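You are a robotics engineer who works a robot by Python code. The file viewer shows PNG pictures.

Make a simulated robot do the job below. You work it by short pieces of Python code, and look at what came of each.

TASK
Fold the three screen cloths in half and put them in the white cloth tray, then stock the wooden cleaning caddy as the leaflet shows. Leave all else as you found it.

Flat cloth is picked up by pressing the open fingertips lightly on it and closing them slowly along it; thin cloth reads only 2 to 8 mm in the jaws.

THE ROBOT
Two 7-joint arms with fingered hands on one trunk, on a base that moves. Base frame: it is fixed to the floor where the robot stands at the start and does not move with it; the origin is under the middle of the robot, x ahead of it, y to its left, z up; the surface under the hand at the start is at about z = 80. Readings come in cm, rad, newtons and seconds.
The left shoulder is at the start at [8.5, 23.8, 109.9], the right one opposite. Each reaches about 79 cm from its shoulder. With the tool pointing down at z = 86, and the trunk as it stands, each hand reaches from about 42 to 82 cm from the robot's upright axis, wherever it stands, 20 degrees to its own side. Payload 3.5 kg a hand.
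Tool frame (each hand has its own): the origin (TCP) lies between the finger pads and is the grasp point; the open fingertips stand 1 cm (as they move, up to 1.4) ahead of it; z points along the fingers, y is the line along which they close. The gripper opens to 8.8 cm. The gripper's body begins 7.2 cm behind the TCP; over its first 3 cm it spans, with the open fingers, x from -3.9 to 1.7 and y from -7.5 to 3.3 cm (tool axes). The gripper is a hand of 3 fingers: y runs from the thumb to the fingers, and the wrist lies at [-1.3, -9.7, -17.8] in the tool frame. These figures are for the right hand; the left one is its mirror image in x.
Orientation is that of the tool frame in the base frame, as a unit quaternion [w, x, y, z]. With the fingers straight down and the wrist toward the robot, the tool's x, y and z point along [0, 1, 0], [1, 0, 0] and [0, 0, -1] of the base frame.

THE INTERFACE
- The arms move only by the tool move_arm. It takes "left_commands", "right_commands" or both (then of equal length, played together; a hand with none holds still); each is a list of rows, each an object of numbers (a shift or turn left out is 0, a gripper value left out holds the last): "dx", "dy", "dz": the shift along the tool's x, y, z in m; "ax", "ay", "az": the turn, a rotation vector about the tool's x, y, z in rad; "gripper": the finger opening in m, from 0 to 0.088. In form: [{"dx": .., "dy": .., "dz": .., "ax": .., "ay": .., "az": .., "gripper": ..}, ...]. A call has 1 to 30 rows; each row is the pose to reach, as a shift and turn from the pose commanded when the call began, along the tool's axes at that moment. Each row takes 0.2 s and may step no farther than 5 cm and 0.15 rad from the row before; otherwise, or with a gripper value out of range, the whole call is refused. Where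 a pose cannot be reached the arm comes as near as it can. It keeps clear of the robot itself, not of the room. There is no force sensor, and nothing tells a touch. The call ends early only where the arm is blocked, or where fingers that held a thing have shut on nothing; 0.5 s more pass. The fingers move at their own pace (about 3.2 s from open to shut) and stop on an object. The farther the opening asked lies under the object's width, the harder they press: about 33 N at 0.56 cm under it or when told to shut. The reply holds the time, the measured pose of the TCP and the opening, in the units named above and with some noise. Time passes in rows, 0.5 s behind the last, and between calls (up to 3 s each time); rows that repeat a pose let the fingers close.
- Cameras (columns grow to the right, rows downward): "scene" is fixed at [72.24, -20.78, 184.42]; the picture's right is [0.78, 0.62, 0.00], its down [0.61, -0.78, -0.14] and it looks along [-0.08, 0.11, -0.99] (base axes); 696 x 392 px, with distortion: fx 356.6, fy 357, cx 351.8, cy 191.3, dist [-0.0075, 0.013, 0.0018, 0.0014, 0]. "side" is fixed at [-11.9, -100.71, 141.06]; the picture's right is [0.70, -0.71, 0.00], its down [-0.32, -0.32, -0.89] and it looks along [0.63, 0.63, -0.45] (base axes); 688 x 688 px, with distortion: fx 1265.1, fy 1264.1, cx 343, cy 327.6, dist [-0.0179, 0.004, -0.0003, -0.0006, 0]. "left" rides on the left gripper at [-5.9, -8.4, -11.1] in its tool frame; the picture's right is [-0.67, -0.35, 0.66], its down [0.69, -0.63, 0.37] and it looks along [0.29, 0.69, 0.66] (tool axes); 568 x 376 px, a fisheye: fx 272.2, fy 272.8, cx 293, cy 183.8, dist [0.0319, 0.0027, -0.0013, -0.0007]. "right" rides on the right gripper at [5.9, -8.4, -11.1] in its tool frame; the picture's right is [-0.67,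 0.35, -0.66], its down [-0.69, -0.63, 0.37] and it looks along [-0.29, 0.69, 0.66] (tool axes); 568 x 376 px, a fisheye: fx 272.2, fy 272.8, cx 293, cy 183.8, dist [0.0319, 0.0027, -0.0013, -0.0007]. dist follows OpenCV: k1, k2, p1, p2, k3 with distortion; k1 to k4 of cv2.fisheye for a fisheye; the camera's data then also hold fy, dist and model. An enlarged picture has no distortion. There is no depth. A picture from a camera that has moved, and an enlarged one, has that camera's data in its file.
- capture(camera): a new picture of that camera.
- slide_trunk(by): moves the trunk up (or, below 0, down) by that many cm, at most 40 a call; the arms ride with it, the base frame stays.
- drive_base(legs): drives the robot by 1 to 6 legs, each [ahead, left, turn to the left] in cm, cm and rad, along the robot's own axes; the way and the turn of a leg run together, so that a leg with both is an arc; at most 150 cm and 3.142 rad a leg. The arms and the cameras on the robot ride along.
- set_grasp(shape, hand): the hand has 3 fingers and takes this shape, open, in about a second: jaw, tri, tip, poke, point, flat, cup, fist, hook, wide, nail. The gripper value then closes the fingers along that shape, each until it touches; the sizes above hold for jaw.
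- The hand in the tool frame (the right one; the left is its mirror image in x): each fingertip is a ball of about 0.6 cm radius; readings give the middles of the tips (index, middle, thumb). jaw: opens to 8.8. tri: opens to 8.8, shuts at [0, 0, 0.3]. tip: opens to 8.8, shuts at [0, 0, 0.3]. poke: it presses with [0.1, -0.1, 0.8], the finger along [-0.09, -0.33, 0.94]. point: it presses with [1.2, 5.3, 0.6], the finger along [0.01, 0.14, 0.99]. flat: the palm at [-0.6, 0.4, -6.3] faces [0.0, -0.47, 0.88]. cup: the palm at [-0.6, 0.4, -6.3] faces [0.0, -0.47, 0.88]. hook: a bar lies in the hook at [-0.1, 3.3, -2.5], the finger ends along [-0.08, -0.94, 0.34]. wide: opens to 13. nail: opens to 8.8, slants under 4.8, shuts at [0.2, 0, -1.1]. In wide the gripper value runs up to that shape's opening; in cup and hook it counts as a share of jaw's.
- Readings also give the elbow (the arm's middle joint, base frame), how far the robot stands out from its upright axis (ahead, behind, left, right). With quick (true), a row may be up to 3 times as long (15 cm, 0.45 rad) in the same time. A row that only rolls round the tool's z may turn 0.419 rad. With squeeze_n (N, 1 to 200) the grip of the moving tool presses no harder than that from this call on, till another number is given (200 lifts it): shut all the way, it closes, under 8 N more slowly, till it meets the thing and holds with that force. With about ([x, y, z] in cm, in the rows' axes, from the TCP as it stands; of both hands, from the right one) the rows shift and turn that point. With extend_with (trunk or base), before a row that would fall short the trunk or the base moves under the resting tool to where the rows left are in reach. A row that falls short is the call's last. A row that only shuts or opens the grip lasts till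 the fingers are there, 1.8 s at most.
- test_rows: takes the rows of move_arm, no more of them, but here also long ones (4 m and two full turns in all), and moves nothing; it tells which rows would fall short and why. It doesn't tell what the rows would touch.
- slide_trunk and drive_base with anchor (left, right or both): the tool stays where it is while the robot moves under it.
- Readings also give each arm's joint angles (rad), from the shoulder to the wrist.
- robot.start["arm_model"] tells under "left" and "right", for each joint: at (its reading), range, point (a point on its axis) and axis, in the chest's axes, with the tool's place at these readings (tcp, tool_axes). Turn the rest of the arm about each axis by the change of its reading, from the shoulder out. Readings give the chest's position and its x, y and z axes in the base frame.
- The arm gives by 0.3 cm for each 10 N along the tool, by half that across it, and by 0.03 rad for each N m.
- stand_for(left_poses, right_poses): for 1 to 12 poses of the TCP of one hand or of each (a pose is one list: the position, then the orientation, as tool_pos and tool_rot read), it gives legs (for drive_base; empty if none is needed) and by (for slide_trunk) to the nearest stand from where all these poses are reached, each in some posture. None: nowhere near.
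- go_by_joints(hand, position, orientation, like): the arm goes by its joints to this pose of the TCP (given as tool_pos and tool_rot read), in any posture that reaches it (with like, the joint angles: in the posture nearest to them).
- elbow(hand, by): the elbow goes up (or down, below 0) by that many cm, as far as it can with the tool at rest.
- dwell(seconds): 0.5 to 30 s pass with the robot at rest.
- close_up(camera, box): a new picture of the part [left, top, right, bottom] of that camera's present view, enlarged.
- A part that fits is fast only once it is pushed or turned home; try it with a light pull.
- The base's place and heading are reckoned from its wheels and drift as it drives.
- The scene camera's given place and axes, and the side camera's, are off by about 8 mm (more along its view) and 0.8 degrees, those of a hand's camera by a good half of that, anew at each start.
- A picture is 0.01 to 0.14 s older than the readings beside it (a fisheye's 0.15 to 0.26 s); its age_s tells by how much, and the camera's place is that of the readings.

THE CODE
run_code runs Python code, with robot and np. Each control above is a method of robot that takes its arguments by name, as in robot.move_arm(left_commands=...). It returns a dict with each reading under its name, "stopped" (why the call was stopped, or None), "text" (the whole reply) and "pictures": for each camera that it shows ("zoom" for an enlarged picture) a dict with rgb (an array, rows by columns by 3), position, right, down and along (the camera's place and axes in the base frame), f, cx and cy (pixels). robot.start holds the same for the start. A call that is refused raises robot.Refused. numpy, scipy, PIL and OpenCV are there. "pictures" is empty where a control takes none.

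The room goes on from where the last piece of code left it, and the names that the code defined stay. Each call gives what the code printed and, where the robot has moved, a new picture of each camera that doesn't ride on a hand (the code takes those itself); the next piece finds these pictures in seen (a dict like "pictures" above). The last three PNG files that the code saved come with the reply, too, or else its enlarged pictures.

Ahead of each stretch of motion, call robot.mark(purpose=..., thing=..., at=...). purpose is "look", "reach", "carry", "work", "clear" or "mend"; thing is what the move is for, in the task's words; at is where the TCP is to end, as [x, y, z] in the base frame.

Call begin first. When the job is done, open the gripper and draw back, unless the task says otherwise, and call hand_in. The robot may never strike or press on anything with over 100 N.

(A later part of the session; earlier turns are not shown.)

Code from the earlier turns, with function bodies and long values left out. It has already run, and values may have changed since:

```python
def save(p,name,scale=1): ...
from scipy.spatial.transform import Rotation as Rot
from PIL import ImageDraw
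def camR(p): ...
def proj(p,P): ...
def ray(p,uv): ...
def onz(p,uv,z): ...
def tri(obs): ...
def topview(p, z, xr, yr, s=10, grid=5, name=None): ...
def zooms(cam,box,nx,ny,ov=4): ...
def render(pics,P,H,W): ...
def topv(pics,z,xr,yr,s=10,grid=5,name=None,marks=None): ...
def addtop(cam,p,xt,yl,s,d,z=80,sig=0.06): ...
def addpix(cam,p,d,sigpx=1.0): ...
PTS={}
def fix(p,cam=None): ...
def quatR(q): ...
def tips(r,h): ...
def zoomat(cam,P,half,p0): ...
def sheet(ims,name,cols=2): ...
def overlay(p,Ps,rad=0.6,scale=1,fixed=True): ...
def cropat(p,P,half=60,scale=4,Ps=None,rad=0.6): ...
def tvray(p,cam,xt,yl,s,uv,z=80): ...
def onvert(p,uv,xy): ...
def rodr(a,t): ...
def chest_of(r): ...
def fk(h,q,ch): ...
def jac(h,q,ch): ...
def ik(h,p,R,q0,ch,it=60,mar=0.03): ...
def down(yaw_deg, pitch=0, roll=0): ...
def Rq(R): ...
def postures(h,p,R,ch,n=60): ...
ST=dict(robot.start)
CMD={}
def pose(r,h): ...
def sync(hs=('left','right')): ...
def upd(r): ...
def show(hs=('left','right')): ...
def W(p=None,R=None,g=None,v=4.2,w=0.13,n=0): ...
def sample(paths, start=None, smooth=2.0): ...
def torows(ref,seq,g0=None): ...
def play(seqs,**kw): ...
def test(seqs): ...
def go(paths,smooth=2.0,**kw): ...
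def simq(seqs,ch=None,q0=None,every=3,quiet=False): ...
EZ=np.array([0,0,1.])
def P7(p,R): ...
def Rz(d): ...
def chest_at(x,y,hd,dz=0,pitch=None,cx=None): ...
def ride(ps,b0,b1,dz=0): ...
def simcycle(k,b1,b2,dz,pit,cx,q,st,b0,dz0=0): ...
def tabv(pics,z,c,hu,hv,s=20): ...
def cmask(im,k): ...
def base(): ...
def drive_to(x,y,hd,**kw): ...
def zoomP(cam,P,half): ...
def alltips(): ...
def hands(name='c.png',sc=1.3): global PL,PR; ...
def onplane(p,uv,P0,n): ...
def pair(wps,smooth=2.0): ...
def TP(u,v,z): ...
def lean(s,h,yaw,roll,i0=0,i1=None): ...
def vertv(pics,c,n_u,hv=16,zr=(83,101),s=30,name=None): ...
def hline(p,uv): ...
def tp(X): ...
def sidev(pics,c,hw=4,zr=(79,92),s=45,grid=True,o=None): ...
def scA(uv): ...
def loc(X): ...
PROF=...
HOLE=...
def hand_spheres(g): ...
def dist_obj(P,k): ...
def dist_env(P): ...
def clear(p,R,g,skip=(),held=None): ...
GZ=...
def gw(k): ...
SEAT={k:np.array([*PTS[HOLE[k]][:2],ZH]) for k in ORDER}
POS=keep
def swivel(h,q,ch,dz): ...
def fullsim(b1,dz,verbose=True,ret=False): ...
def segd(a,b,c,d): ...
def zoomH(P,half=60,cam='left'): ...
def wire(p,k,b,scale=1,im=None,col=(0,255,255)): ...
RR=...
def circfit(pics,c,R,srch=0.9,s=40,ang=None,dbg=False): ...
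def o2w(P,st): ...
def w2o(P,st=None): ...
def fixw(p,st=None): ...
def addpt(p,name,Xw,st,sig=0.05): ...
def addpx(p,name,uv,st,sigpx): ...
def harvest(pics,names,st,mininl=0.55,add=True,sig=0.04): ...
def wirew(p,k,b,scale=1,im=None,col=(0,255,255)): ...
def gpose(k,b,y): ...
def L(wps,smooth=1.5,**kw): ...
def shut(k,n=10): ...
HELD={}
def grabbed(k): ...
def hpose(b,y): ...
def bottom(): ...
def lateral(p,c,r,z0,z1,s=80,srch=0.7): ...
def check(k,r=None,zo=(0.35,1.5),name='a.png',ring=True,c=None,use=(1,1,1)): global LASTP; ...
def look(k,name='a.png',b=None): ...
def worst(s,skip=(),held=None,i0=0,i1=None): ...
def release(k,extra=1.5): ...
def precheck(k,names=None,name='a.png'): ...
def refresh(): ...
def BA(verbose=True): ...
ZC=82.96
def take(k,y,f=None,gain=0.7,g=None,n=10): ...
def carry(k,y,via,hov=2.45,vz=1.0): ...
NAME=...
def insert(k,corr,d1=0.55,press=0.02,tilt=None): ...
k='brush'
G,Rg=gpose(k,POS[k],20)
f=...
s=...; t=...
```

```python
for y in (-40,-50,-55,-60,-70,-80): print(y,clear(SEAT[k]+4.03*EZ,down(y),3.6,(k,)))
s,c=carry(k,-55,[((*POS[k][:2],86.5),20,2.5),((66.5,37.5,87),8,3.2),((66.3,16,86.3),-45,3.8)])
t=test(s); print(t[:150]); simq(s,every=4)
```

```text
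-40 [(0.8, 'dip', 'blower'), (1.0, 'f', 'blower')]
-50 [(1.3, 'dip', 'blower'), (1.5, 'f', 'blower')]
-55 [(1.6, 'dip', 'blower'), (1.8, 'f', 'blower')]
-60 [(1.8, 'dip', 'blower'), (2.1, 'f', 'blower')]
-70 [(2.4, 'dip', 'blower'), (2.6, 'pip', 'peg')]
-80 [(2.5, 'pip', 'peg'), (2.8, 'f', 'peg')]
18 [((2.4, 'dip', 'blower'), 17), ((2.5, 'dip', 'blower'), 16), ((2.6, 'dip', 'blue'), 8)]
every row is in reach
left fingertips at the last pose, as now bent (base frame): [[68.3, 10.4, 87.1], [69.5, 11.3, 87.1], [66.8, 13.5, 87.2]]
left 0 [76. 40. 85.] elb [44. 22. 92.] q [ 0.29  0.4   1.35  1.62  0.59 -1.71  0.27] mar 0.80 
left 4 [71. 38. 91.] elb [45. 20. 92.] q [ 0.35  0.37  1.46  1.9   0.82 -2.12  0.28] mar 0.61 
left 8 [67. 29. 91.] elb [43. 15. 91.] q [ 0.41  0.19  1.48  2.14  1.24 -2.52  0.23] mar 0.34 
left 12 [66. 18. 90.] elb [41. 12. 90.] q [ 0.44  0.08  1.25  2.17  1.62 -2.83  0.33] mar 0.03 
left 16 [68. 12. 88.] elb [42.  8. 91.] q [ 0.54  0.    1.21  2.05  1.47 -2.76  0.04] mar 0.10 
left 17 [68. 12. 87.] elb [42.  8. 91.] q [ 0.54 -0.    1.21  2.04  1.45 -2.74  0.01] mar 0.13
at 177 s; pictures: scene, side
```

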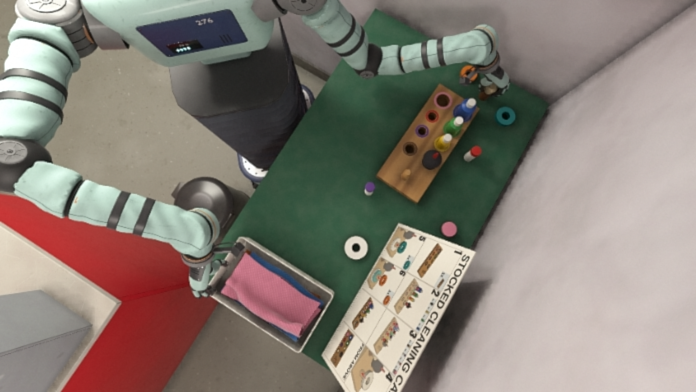

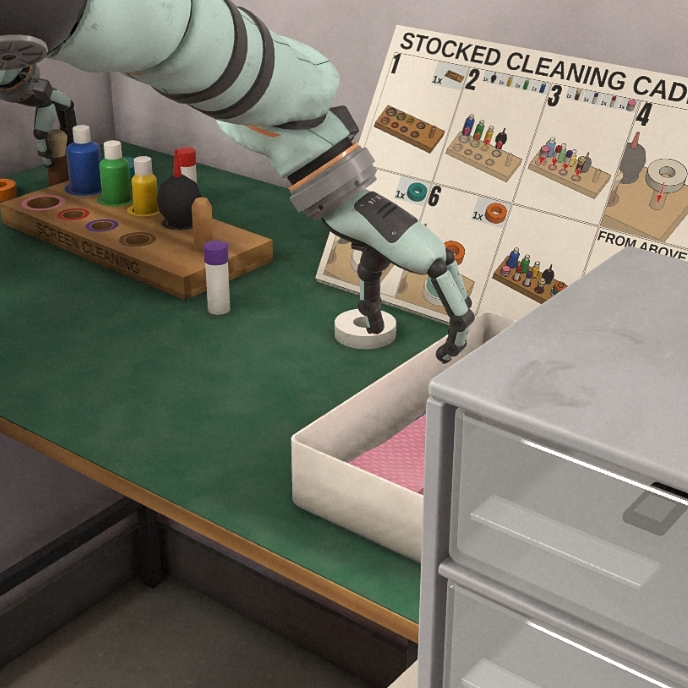

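```python
def check(k,r=None,zo=(0.6,1.5),zo2=None,name='a.png',ring=True,c=None,use=(1,1,1)):
    b=bottom(); H=PTS[HOLE[k]].copy() if c is None else c; r=r or PROF[k][0][1]; ims=[]; A=[]; Y=[]; Y2=[]; global LASTP; LASTP={}
    for n,cam in enumerate(('left','side','scene')):
        P=np.r_[H[:2],b[2]+1.0]
        p=zoomH(w2o(P),60)[0] if cam=='left' else zoomP(cam,P,57 if cam=='side' else 20); q=fixw(p); LASTP[cam]=p; c_=H
        if ring:
            f=circfit([q],H,RR[HOLE[k]],0.45)
            if f and f['inl']>0.3: c_=f['C']
            print(cam,'ring',(c_-H)[:2].round(2),'inl %.2f'%(f['inl'] if f else 0),end=' ')
        rt,dl,rm,sc,re=lateral(q,c_,r,b[2]+zo[0],b[2]+zo[1],srch=0.5); print('dir',rt[:2].round(2),'offset %.2f r %.2f score %.1f'%(dl,rm,sc),end=' ')
        if zo2: _,d2,r2,s2,_=lateral(q,c_,r,b[2]+zo2[0],b[2]+zo2[1],srch=0.6); print('| upper %.2f r %.2f score %.1f'%(d2,r2,s2),end='')
        print()
        if use[n] and abs(rm-r)<0.07: A.append(rt[:2]); Y.append(dl)
        hw=r+1.5; s=int(250/hw); im=sidev([q],c_,hw,(b[2]-(3.5 if cam!='side' else 2),b[2]+(4 if cam!='side' else 5.5)),s,grid=False); d=ImageDraw.Draw(im)
        for x,col in ((-re,'red'),(re,'red'),(dl-rm*re/r,'cyan'),(dl+rm*re/r,'cyan')):
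            for y in range(0,im.height,12): d.line([((x+hw)*s,y+(6 if col=='red' else 0)),((x+hw)*s,y+(6 if col=='red' else 0)+2)],fill=col)
        d.text((3,3),'%d px/cm'%s); ims.append(im)
    sheet(ims,name,3); est=None
    if len(A)>=2: est,res=np.linalg.lstsq(np.array(A),np.array(Y),rcond=None)[:2]; print('thing minus hole',est.round(2),'res',np.sqrt(res).round(2),'expected',(b-H)[:2].round(2),'bottom z %.2f'%b[2])
    return est
s,c=carry(k,-52,[((*POS[k][:2],86.5),20,2.5),((66.8,37.5,87),8,3.2),((66.6,16,86.0),-40,3.8)])
play(s); show(['left']); est=check(k,zo=(0.5,1.4),zo2=(2,3))
```

```text
17 [((2.2, 'dip', 'blower'), 16), ((2.4, 'dip', 'blower'), 15), ((2.4, 'dip', 'blue'), 7)]
left [67.78 12.01 87.49] err [-0.03  0.03  0.02] [0.1 0.1 0.4] yaw -51.6 gap 2.18 elb [38.6, 20.3, 89.6] q [0.15, 0.24, 0.82, 2.06, 1.47, -2.23, 0.14]
t 180.5 base [11.61, 0.04, -0.702] chest [11.65, -0.05, 118.58] pitch -0.1019 stopped None
left ring [-0.11 -0.14] inl 0.75 dir [-0.29 -0.96] offset -0.15 r 1.38 score 5.9 | upper -0.16 r 1.36 score 2.6
side ring [-0.05 -0.  ] inl 0.78 dir [ 0.82 -0.58] offset -0.10 r 1.39 score 14.5 | upper -0.09 r 1.38 score 8.0
scene ring [-0.03  0.03] inl 0.65 dir [0.99 0.13] offset 0.05 r 1.47 score 5.3 | upper 0.05 r 1.38 score 14.4
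thing minus hole [-0.02  0.16] res [] expected [-0.04  0.04] bottom z 83.49
at 181 s; pictures: scene, side, a.png
```

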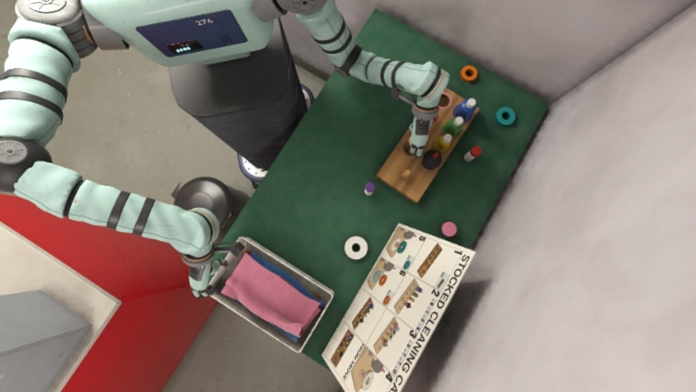

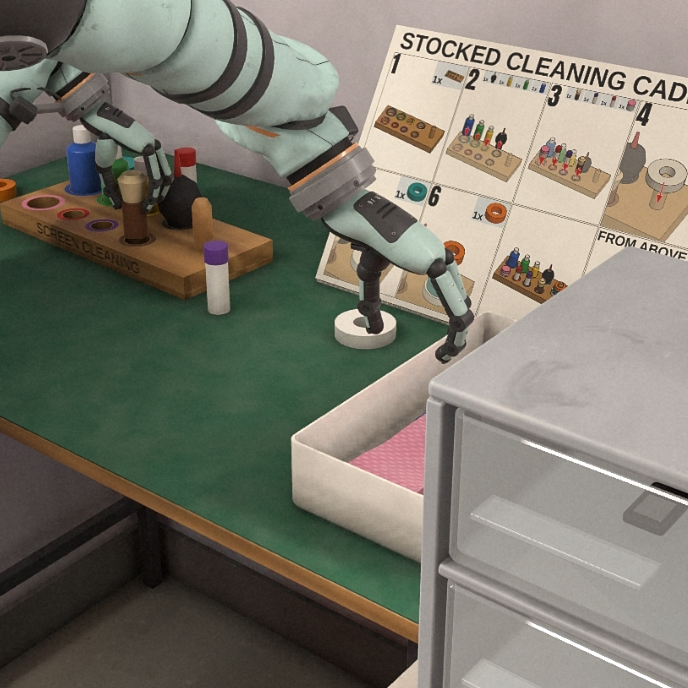

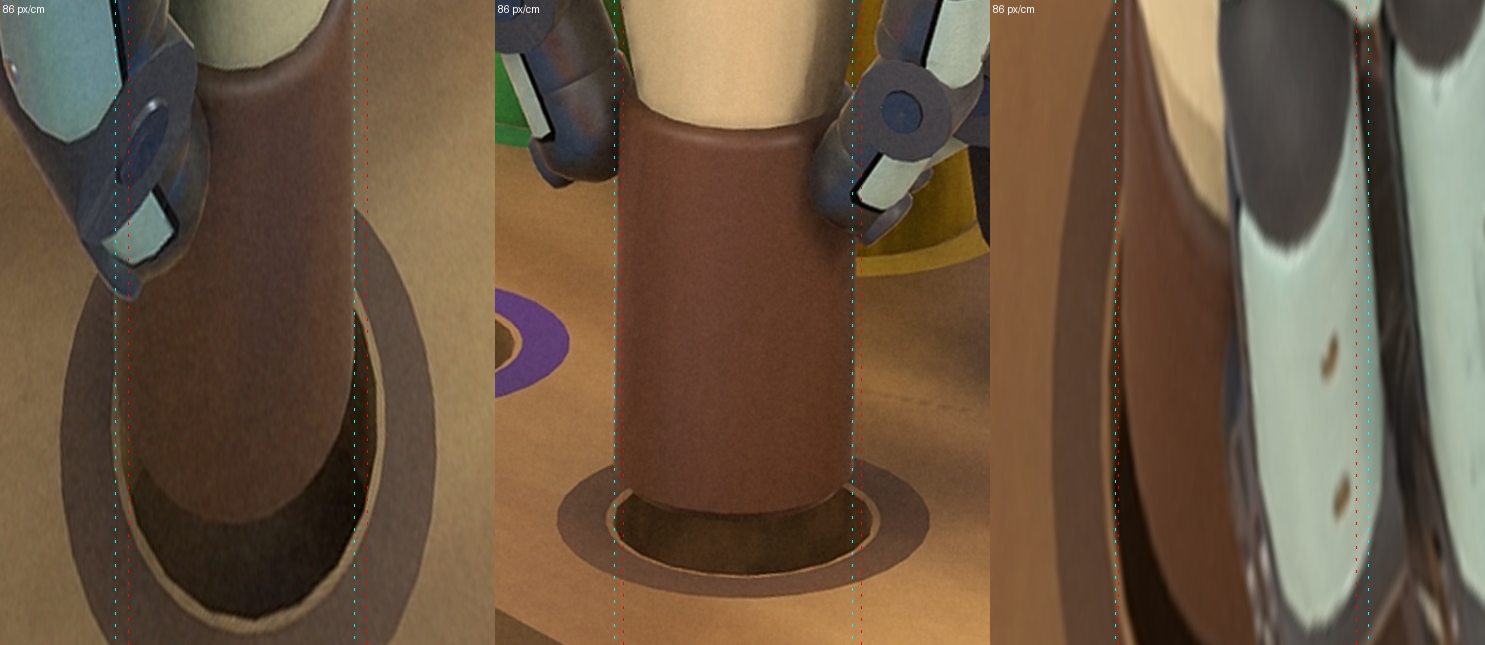

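```python
ok=insert(k,-est); look(k)
```

```text
mouth err [-0.04  0.    0.  ] gap 2.18
left [67.77 11.82 85.03] err [-0.06  0.    0.05] [ 0.1  0.1 -0.1] yaw -52.1 gap 2.18 elb [37.3, 20.9, 89.5] q [0.1, 0.23, 0.78, 2.01, 1.38, -2.09, 0.02]
t 183.5 base [11.61, 0.04, -0.702] chest [11.62, -0.06, 118.67] pitch -0.1011 stopped None
at 184 s; pictures: scene, side, a.png
```

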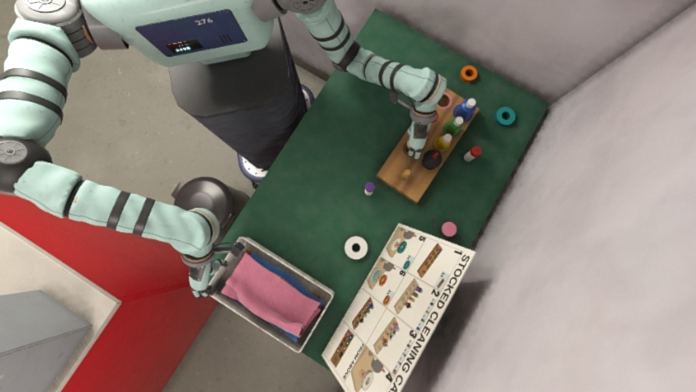

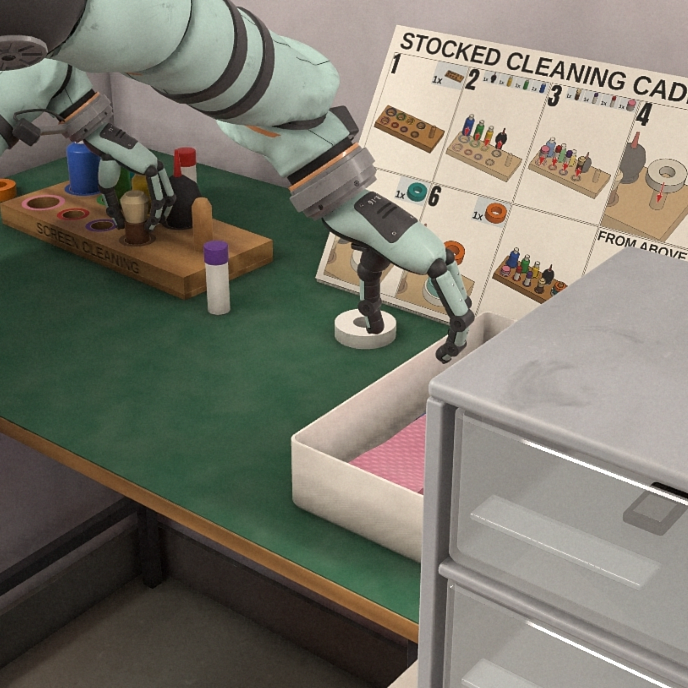

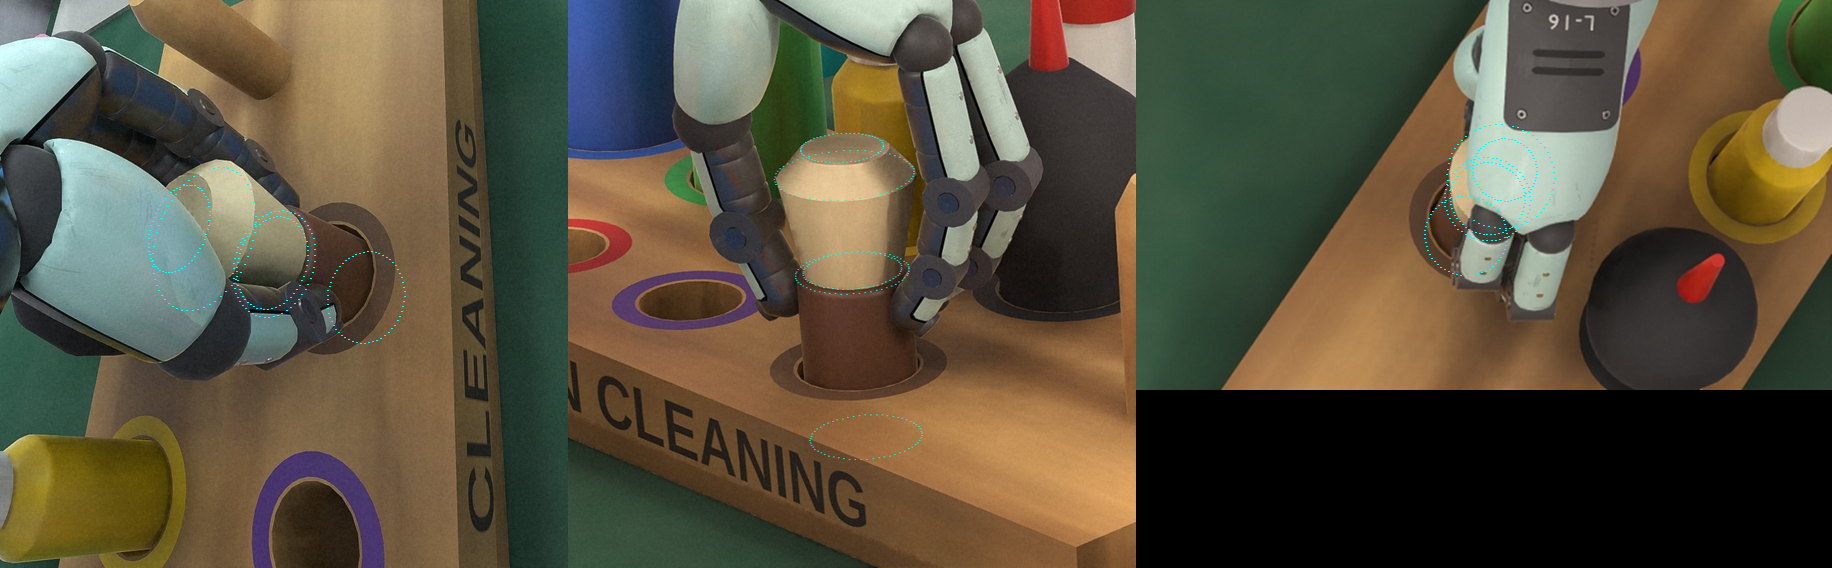

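```python
robot.mark(purpose='clear',thing='brush',at=[float(x) for x in CMD['left'][0]+6*EZ])
release(k,1.45); prev=k; k='purple'; G,Rg=gpose(k,POS[k],-25)
robot.mark(purpose='reach',thing=NAME[k],at=[float(x) for x in G])
s=sample({'left':[W(CMD['left'][0]+7*EZ,v=2.2),W(G+4.6*EZ,Rg,4.5,v=3.6)]},smooth=1.5); print(worst(s)); t=test(s); print(t[:120])
if t.startswith('every'):
    play(s); show(['left']); zh,f=precheck(k)
```

```text
released, gap 4.13 None
[((0.5, 'ttip', 'brush'), 1), ((0.7, 'ttip', 'brush'), 0), ((1.0, 'ttip', 'brush'), 2)]
every row is in reach
left fingertips at the last pose, as now bent (base frame): [[68.0, -6.5, 91.4], [68.5, -5.3, 91.5
left [65.67 -4.96 91.82] err [-0.05 -0.04 -0.03] [0.  0.  0.3] yaw -24.7 gap 4.38 elb [41.3, 14.3, 90.2] q [0.31, 0.21, 0.19, 2.2, 0.87, -2.25, 1.02]
t 187.4 base [11.61, 0.04, -0.702] chest [11.66, -0.14, 118.63] pitch -0.102 stopped None
purple top seen at [ 0.08 -0.2 ] R 1.29 inl 0.89
at 187 s; pictures: scene, side, a.png
```

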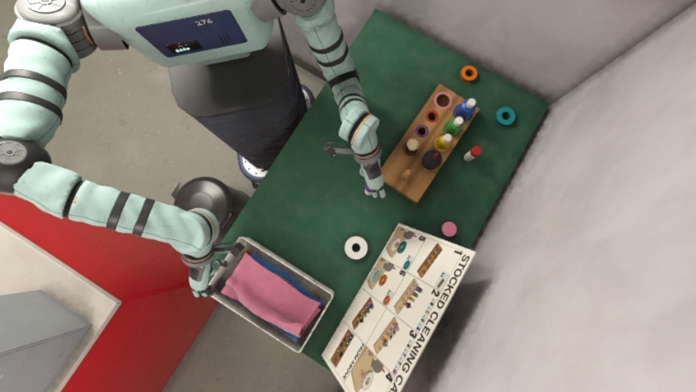

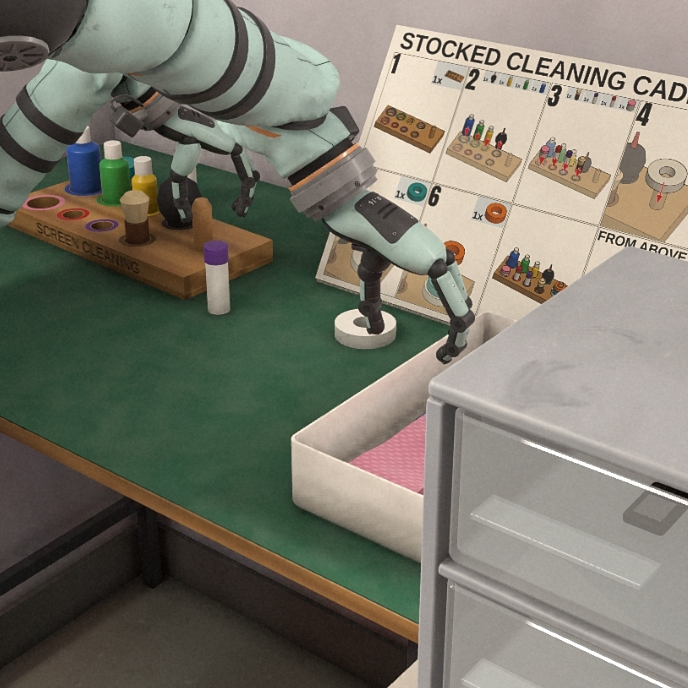

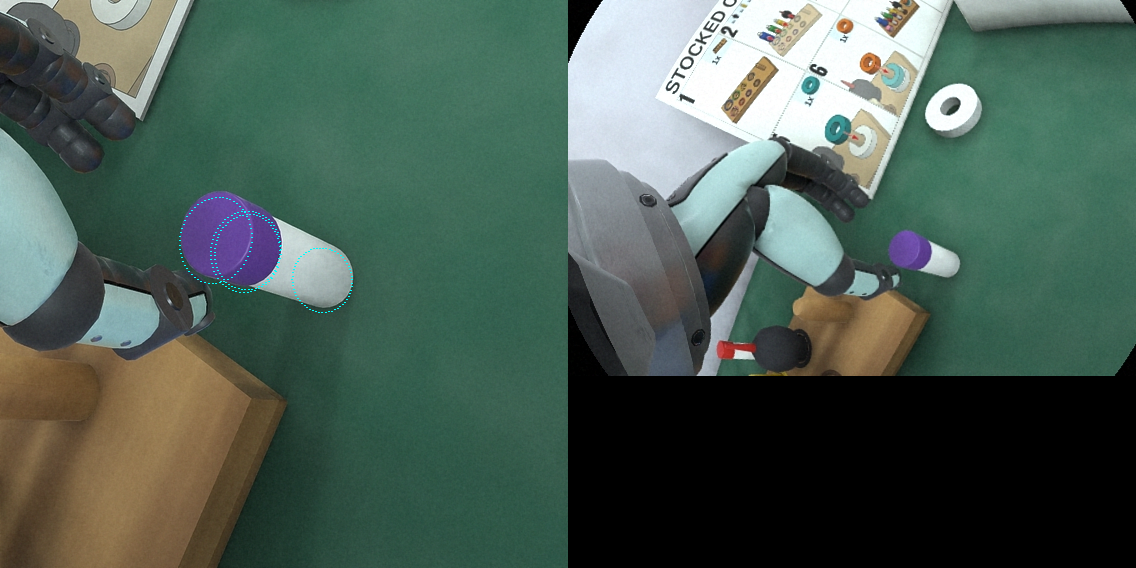

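```python
if take(k,-25,f):
    s,c=carry(k,0,[((*POS[k][:2],86),-25,2.5),((66.3,3,90.3),-15,3.2),((66.8,15,90.3),-3,3.6),((67.3,18.7,89.3),0,2.6)])
    t=test(s); print(t[:150]); simq(s,every=5)
    if c>0.9 and t.startswith('every'):
        play(s); show(['left']); est=check(k,zo=(0.6,1.6),zo2=(3,4))
```

```text
gap 1.7 want 2.58 [[-0.51, 1.39, 0.39], [0.93, 1.55, 0.29], [0.02, -1.83, 0.29]] None
off [0.14 0.02 6.94]
16 [((1.6, 'heldrim', 'brush'), 8), ((1.7, 'heldrim', 'brush'), 9), ((2.2, 'heldrim', 'brush'), 7)]
every row is in reach
left fingertips at the last pose, as now bent (base frame): [[68.9, 17.8, 90.0], [69.0, 19.2, 90.1], [65.7, 18.3, 90.1]]
left 0 [66. -5. 88.] elb [40. 17. 90.] q [ 0.23  0.26  0.12  2.12  0.75 -2.01  0.95] mar 0.40 
left 5 [66.  2. 97.] elb [42. 11. 91.] q [ 0.4   0.14  0.46  2.32  1.07 -2.65  1.14] mar 0.19 
left 10 [67. 17. 96.] elb [42. 17. 90.] q [ 0.29  0.23  0.87  2.35  1.22 -2.67  1.07] mar 0.16 
left 15 [68. 18. 90.] elb [36. 21. 89.] q [ 0.08  0.21  0.79  2.28  0.94 -2.17  0.83] mar 0.24 
left [67.58 18.35 90.33] err [ 0.01  0.   -0.08] [0.  0.  0.2] yaw 0.2 gap 1.76 elb [36.0, 26.0, 90.5] q [-0.04, 0.34, 0.7, 2.28, 1.0, -2.12, 0.98]
t 194.0 base [11.61, 0.04, -0.702] chest [11.66, -0.05, 118.56] pitch -0.1021 stopped None
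left ring [-0.06 -0.06] inl 0.74 dir [ 0.59 -0.81] offset -0.22 r 1.19 score 34.8 | upper -0.14 r 1.19 score 29.6
side ring [-0.04  0.  ] inl 0.78 dir [ 0.83 -0.55] offset -0.16 r 1.20 score 16.1 | upper -0.07 r 1.20 score 36.3
scene ring [-0.02  0.02] inl 0.77 dir [0.99 0.12] offset 0.00 r 1.19 score 19.5 | upper 0.04 r 1.19 score 24.2
thing minus hole [-0.03  0.26] res [0.] expected [0.01 0.  ] bottom z 83.39
at 194 s; pictures: scene, side, a.png
```

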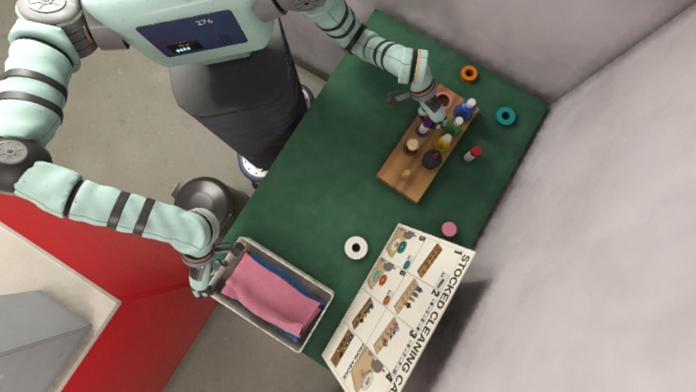

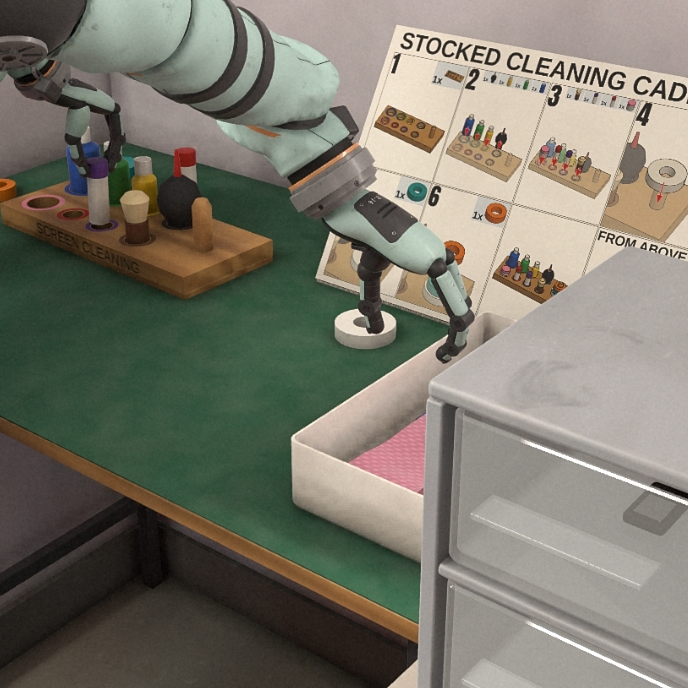

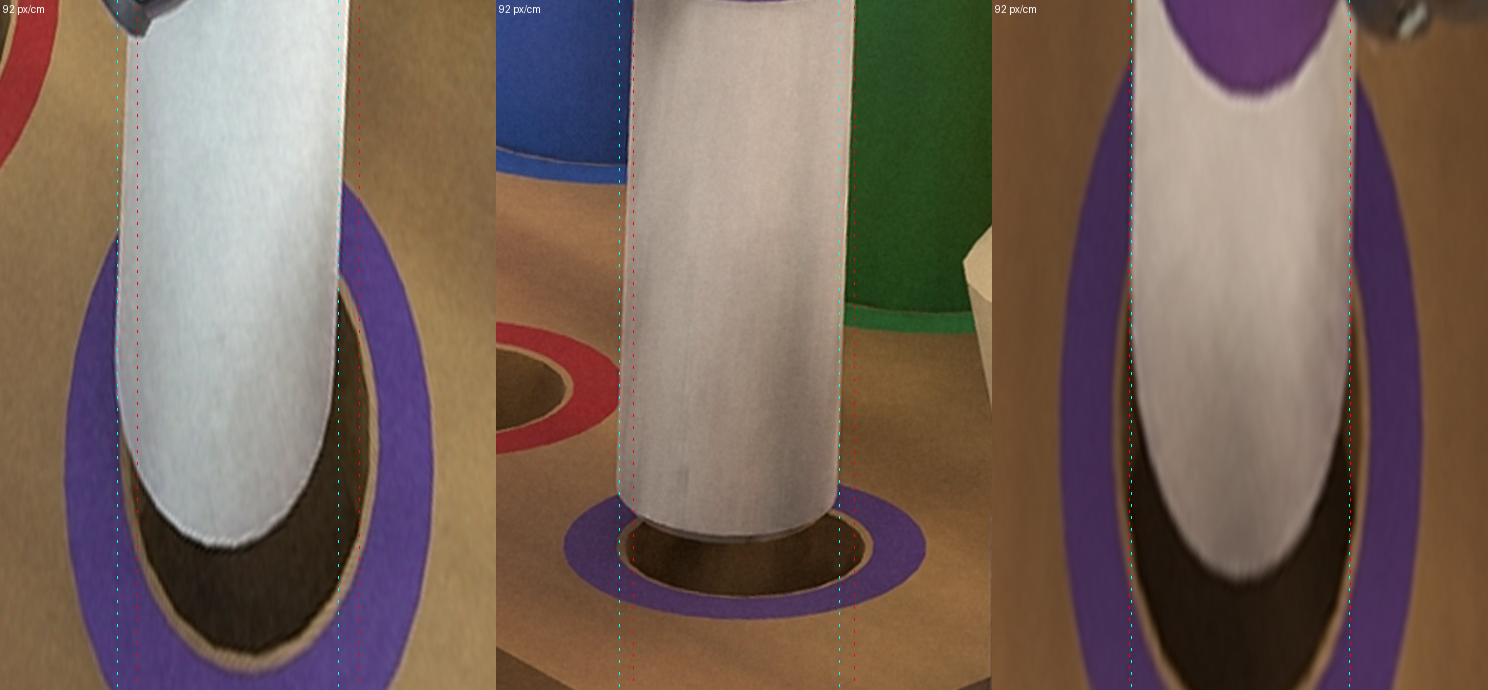

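```python
ok=insert(k,[0.05,-0.29],tilt=(1.2,-1.8)); look(k)
```

```text
mouth err [ 0.03  0.03 -0.07] gap 1.76
left [67.4  18.26 87.95] err [-0.07 -0.02 -0.07] [ 0.  -0.1  0.1] yaw 0.1 gap 1.76 elb [33.7, 26.2, 90.1] q [-0.1, 0.29, 0.68, 2.26, 0.91, -1.92, 0.88]
t 196.3 base [11.61, 0.04, -0.702] chest [11.64, -0.05, 118.56] pitch -0.1019 stopped None
at 196 s; pictures: scene, side, a.png
```

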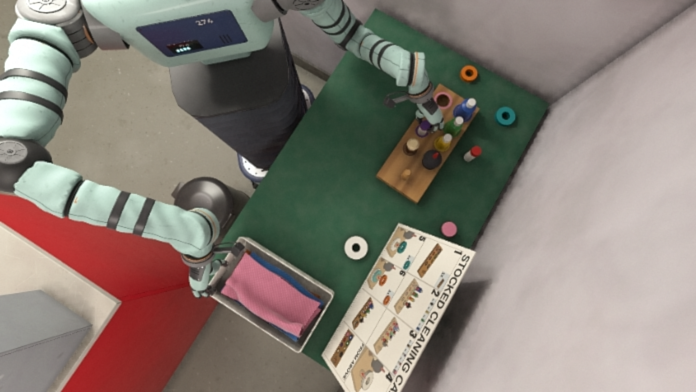

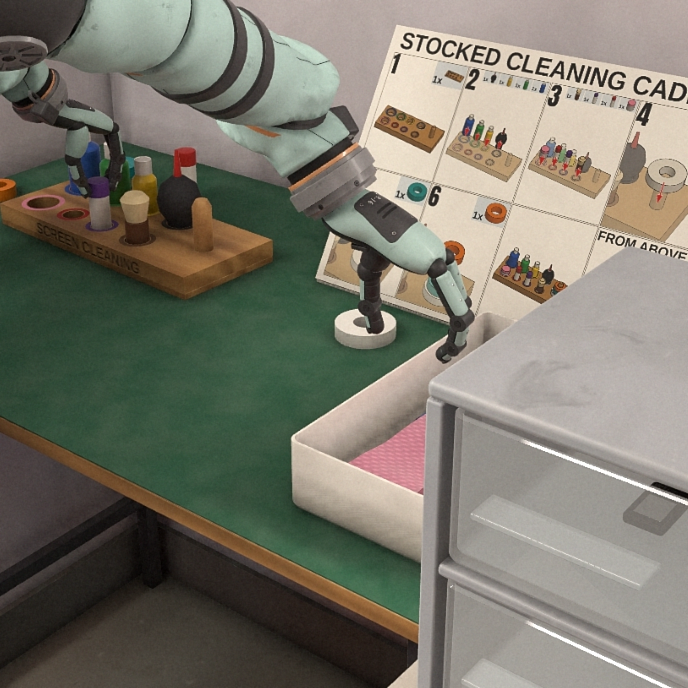

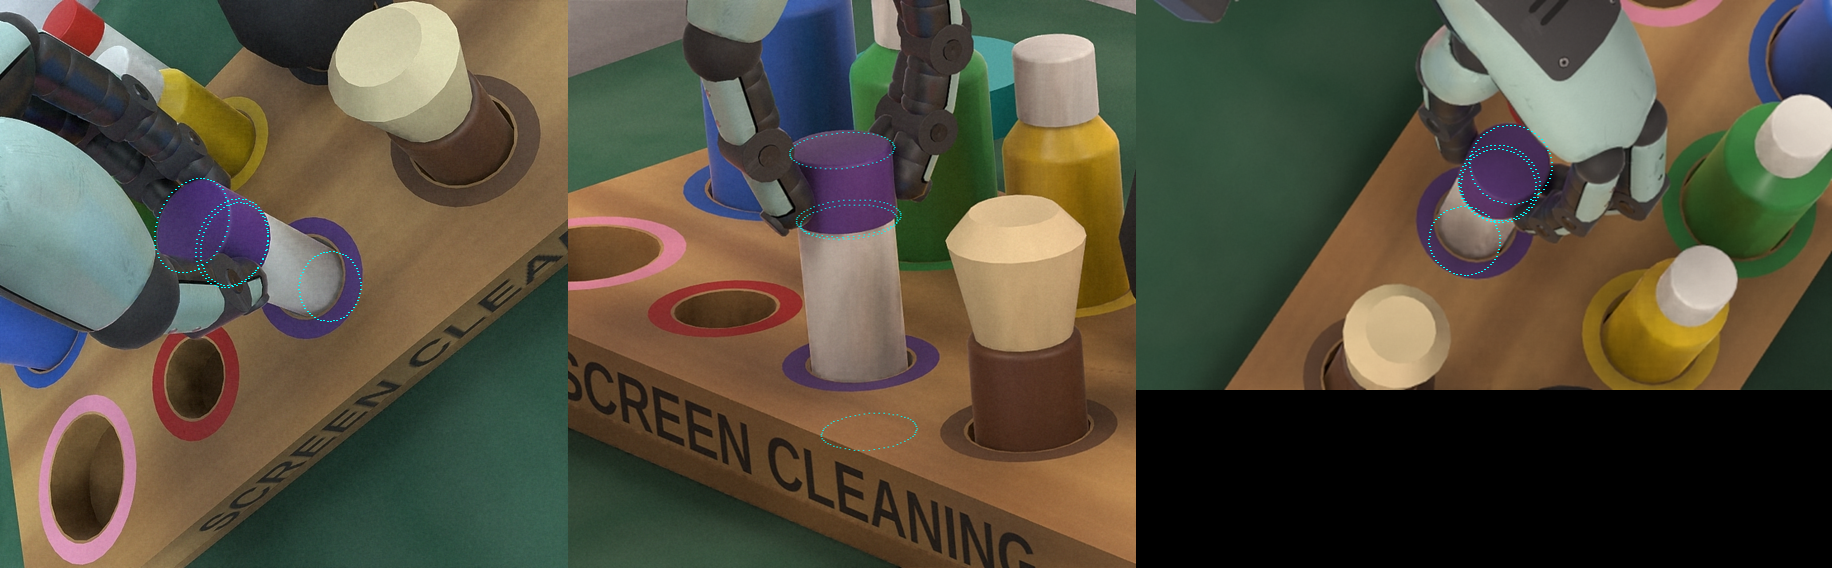

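```python
robot.mark(purpose='clear',thing=NAME[k],at=[float(x) for x in CMD['left'][0]+5*EZ])
release(k,0.8); prev=k; k='red'; G,Rg=gpose(k,POS[k],0)
robot.mark(purpose='reach',thing=NAME[k],at=[float(x) for x in G])
s=sample({'left':[W(CMD['left'][0]+5.8*EZ,v=2.4),W(np.r_[G[:2],93.8],Rg,4.5,v=3.6),W(G+4.6*EZ,v=2)]},smooth=1.5); print(worst(s)); t=test(s); print(t[:120])
if t.startswith('every'):
    play(s); show(['left']); zh,f=precheck(k)
```

```text
released, gap 3.3 None
[((0.4, 'tip', 'purple'), 0), ((1.4, 'tip', 'purple'), 1), ((3.4, 'tip', 'red'), 9)]
every row is in reach
left fingertips at the last pose, as now bent (base frame): [[85.2, 20.6, 91.5], [85.1, 22.0, 91.5
left [82.94 21.07 91.87] err [-0.02 -0.04  0.02] [-0.2  0.   0. ] yaw 0.0 gap 4.38 elb [47.9, 26.2, 96.2] q [0.25, 0.66, 0.69, 1.66, 0.94, -1.84, 0.75]
t 200.8 base [11.61, 0.04, -0.702] chest [11.73, -0.05, 118.56] pitch -0.1025 stopped None
red top seen at [ 0.06 -0.1 ] R 1.30 inl 0.86
at 201 s; pictures: scene, side, a.png
```

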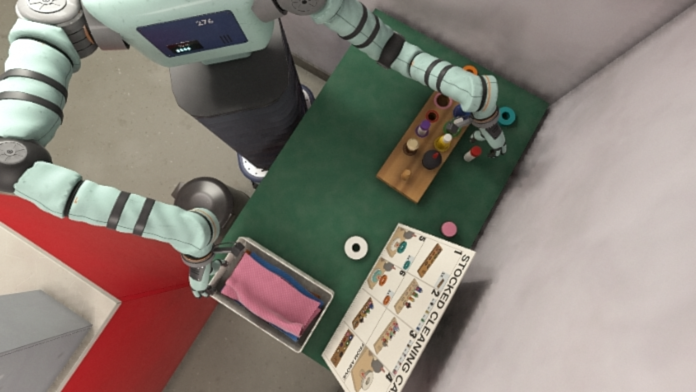

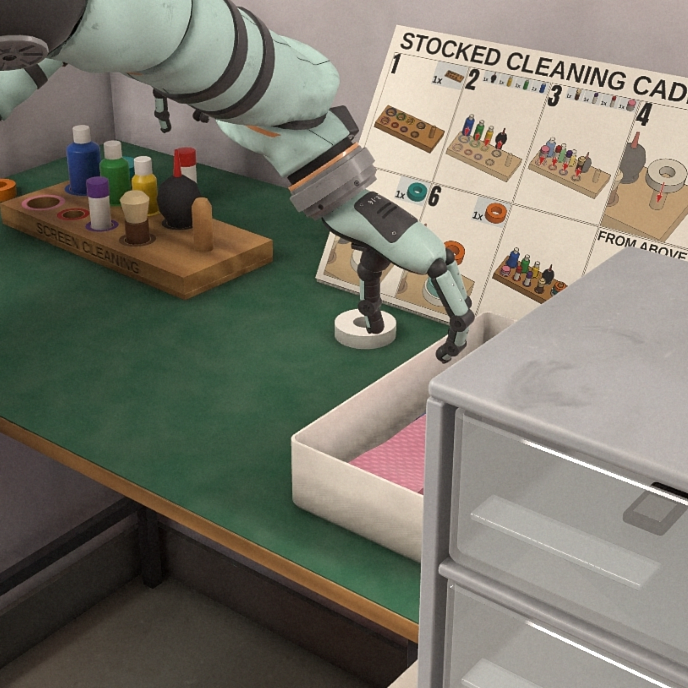

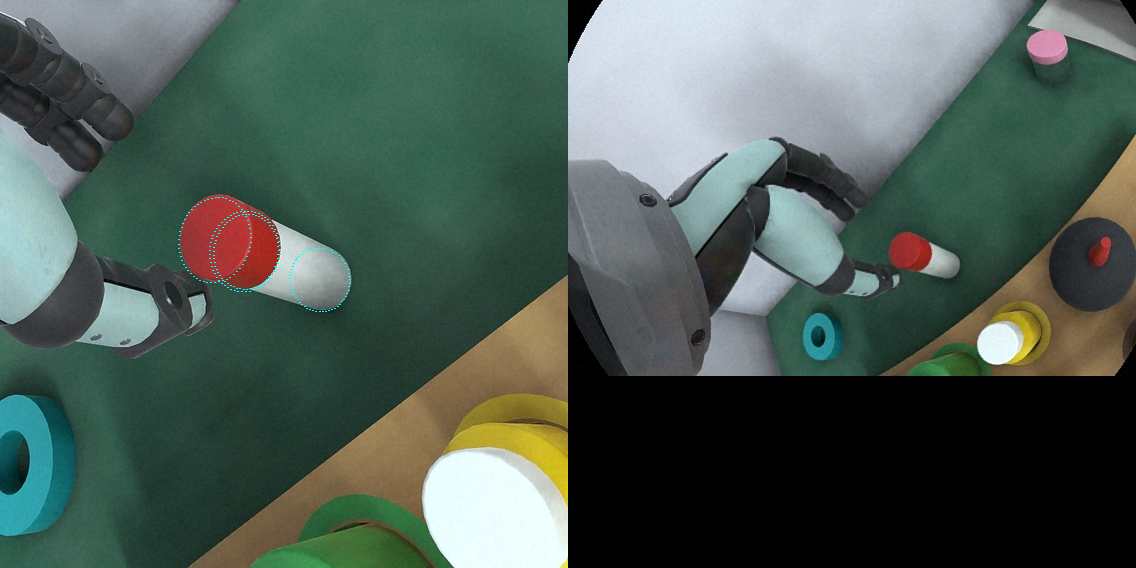

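```python
if take(k,0,f,gain=1.0):
    HELD['off']=HELD['off']+np.array([0.12,0,0])
    s,c=carry(k,0,[((82.5,21.6,91.6),0,2.8),((67.3,23.6,91.9),0,3.6)])
    t=test(s); print(t[:150]); simq(s,every=5)
    if c>0.9 and t.startswith('every'):
        play(s); show(['left']); est=check(k,zo=(0.6,1.6),zo2=(3,4))
```

```text
gap 1.82 want 2.58 [[-0.5, 1.42, 0.47], [0.99, 1.43, 0.31], [-0.08, -1.79, 0.22]] None
off [0.09 0.1  6.96]
15 [((1.6, 'heldrim', 'green'), 6), ((1.6, 'heldrim', 'green'), 7), ((2.7, 'dip', 'green'), 14)]
every row is in reach
left fingertips at the last pose, as now bent (base frame): [[68.5, 23.3, 90.0], [68.5, 24.8, 90.1], [65.3, 23.8, 90.2]]
left 0 [83. 21. 88.] elb [47. 26. 95.] q [ 0.22  0.63  0.65  1.59  0.86 -1.68  0.69] mar 0.92 
left 5 [79. 22. 99.] elb [49. 26. 97.] q [ 0.27  0.68  0.78  1.85  1.16 -2.22  0.95] mar 0.64 
left 10 [67. 24. 95.] elb [39. 27. 91.] q [ 0.04  0.4   0.94  2.29  1.31 -2.4   1.01] mar 0.22 
left 14 [67. 24. 90.] elb [35. 25. 90.] q [-0.02  0.28  0.91  2.25  1.07 -2.12  0.76] mar 0.27 
left [67.12 23.79 90.47] err [-0.07  0.02  0.04] [-0.2  0.   0. ] yaw 0.0 gap 1.66 elb [34.7, 26.8, 90.6] q [-0.08, 0.32, 0.89, 2.25, 1.1, -2.08, 0.81]
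t 207.5 base [11.61, 0.04, -0.702] chest [11.63, -0.03, 118.62] pitch -0.1013 stopped None
left ring [-0.1  -0.09] inl 0.73 dir [ 0.58 -0.81] offset -0.18 r 1.21 score 30.0 | upper -0.16 r 1.22 score 15.1
side ring [-0.03  0.01] inl 0.68 dir [ 0.85 -0.53] offset -0.21 r 1.20 score 12.9 | upper -0.18 r 1.21 score 29.5
scene ring [-0.02  0.02] inl 0.67 dir [0.99 0.11] offset -0.16 r 1.20 score 25.6 | upper -0.16 r 1.20 score 23.1
thing minus hole [-0.18  0.1 ] res [0.01] expected [-0.07 -0.  ] bottom z 83.51
at 207 s; pictures: scene, side, a.png
```

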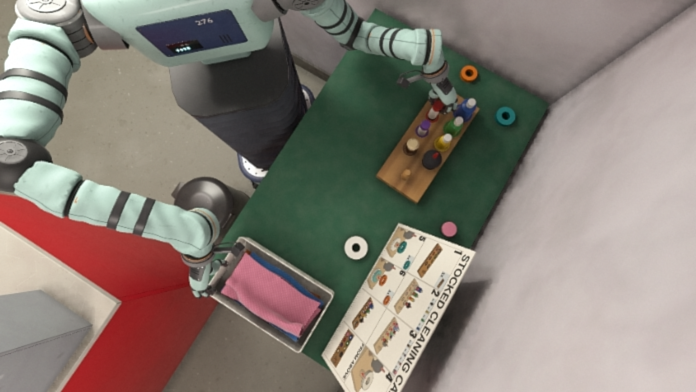

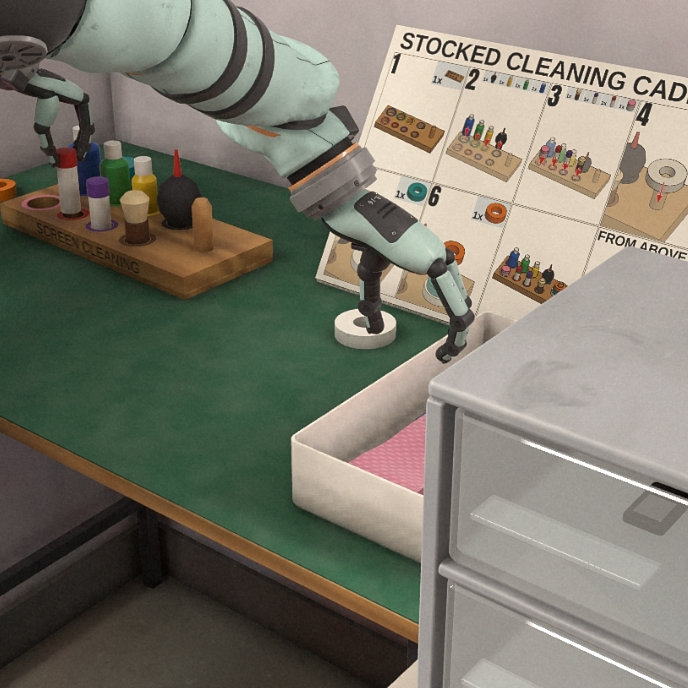

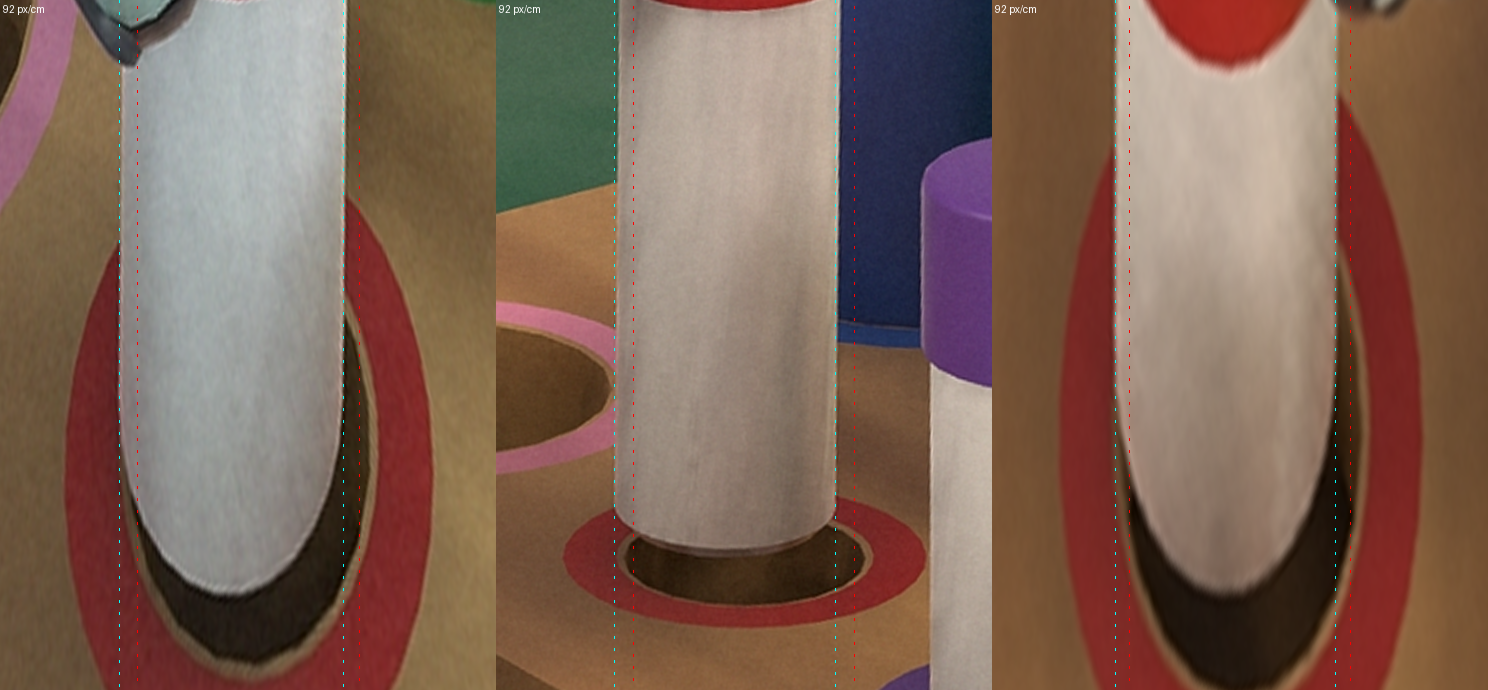

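```python
ok=insert(k,[0.17,-0.11]); look(k)
```

```text
mouth err [-0.05 -0.03  0.02] gap 1.7
left [67.24 23.65 87.99] err [-0.12 -0.01  0.07] [-0.2  0.   0. ] yaw 0.0 gap 1.73 elb [33.3, 26.3, 90.2] q [-0.1, 0.27, 0.85, 2.21, 1.0, -1.95, 0.72]
t 210.0 base [11.61, 0.04, -0.702] chest [11.57, -0.05, 118.63] pitch -0.101 stopped None
at 210 s; pictures: scene, side, a.png
```

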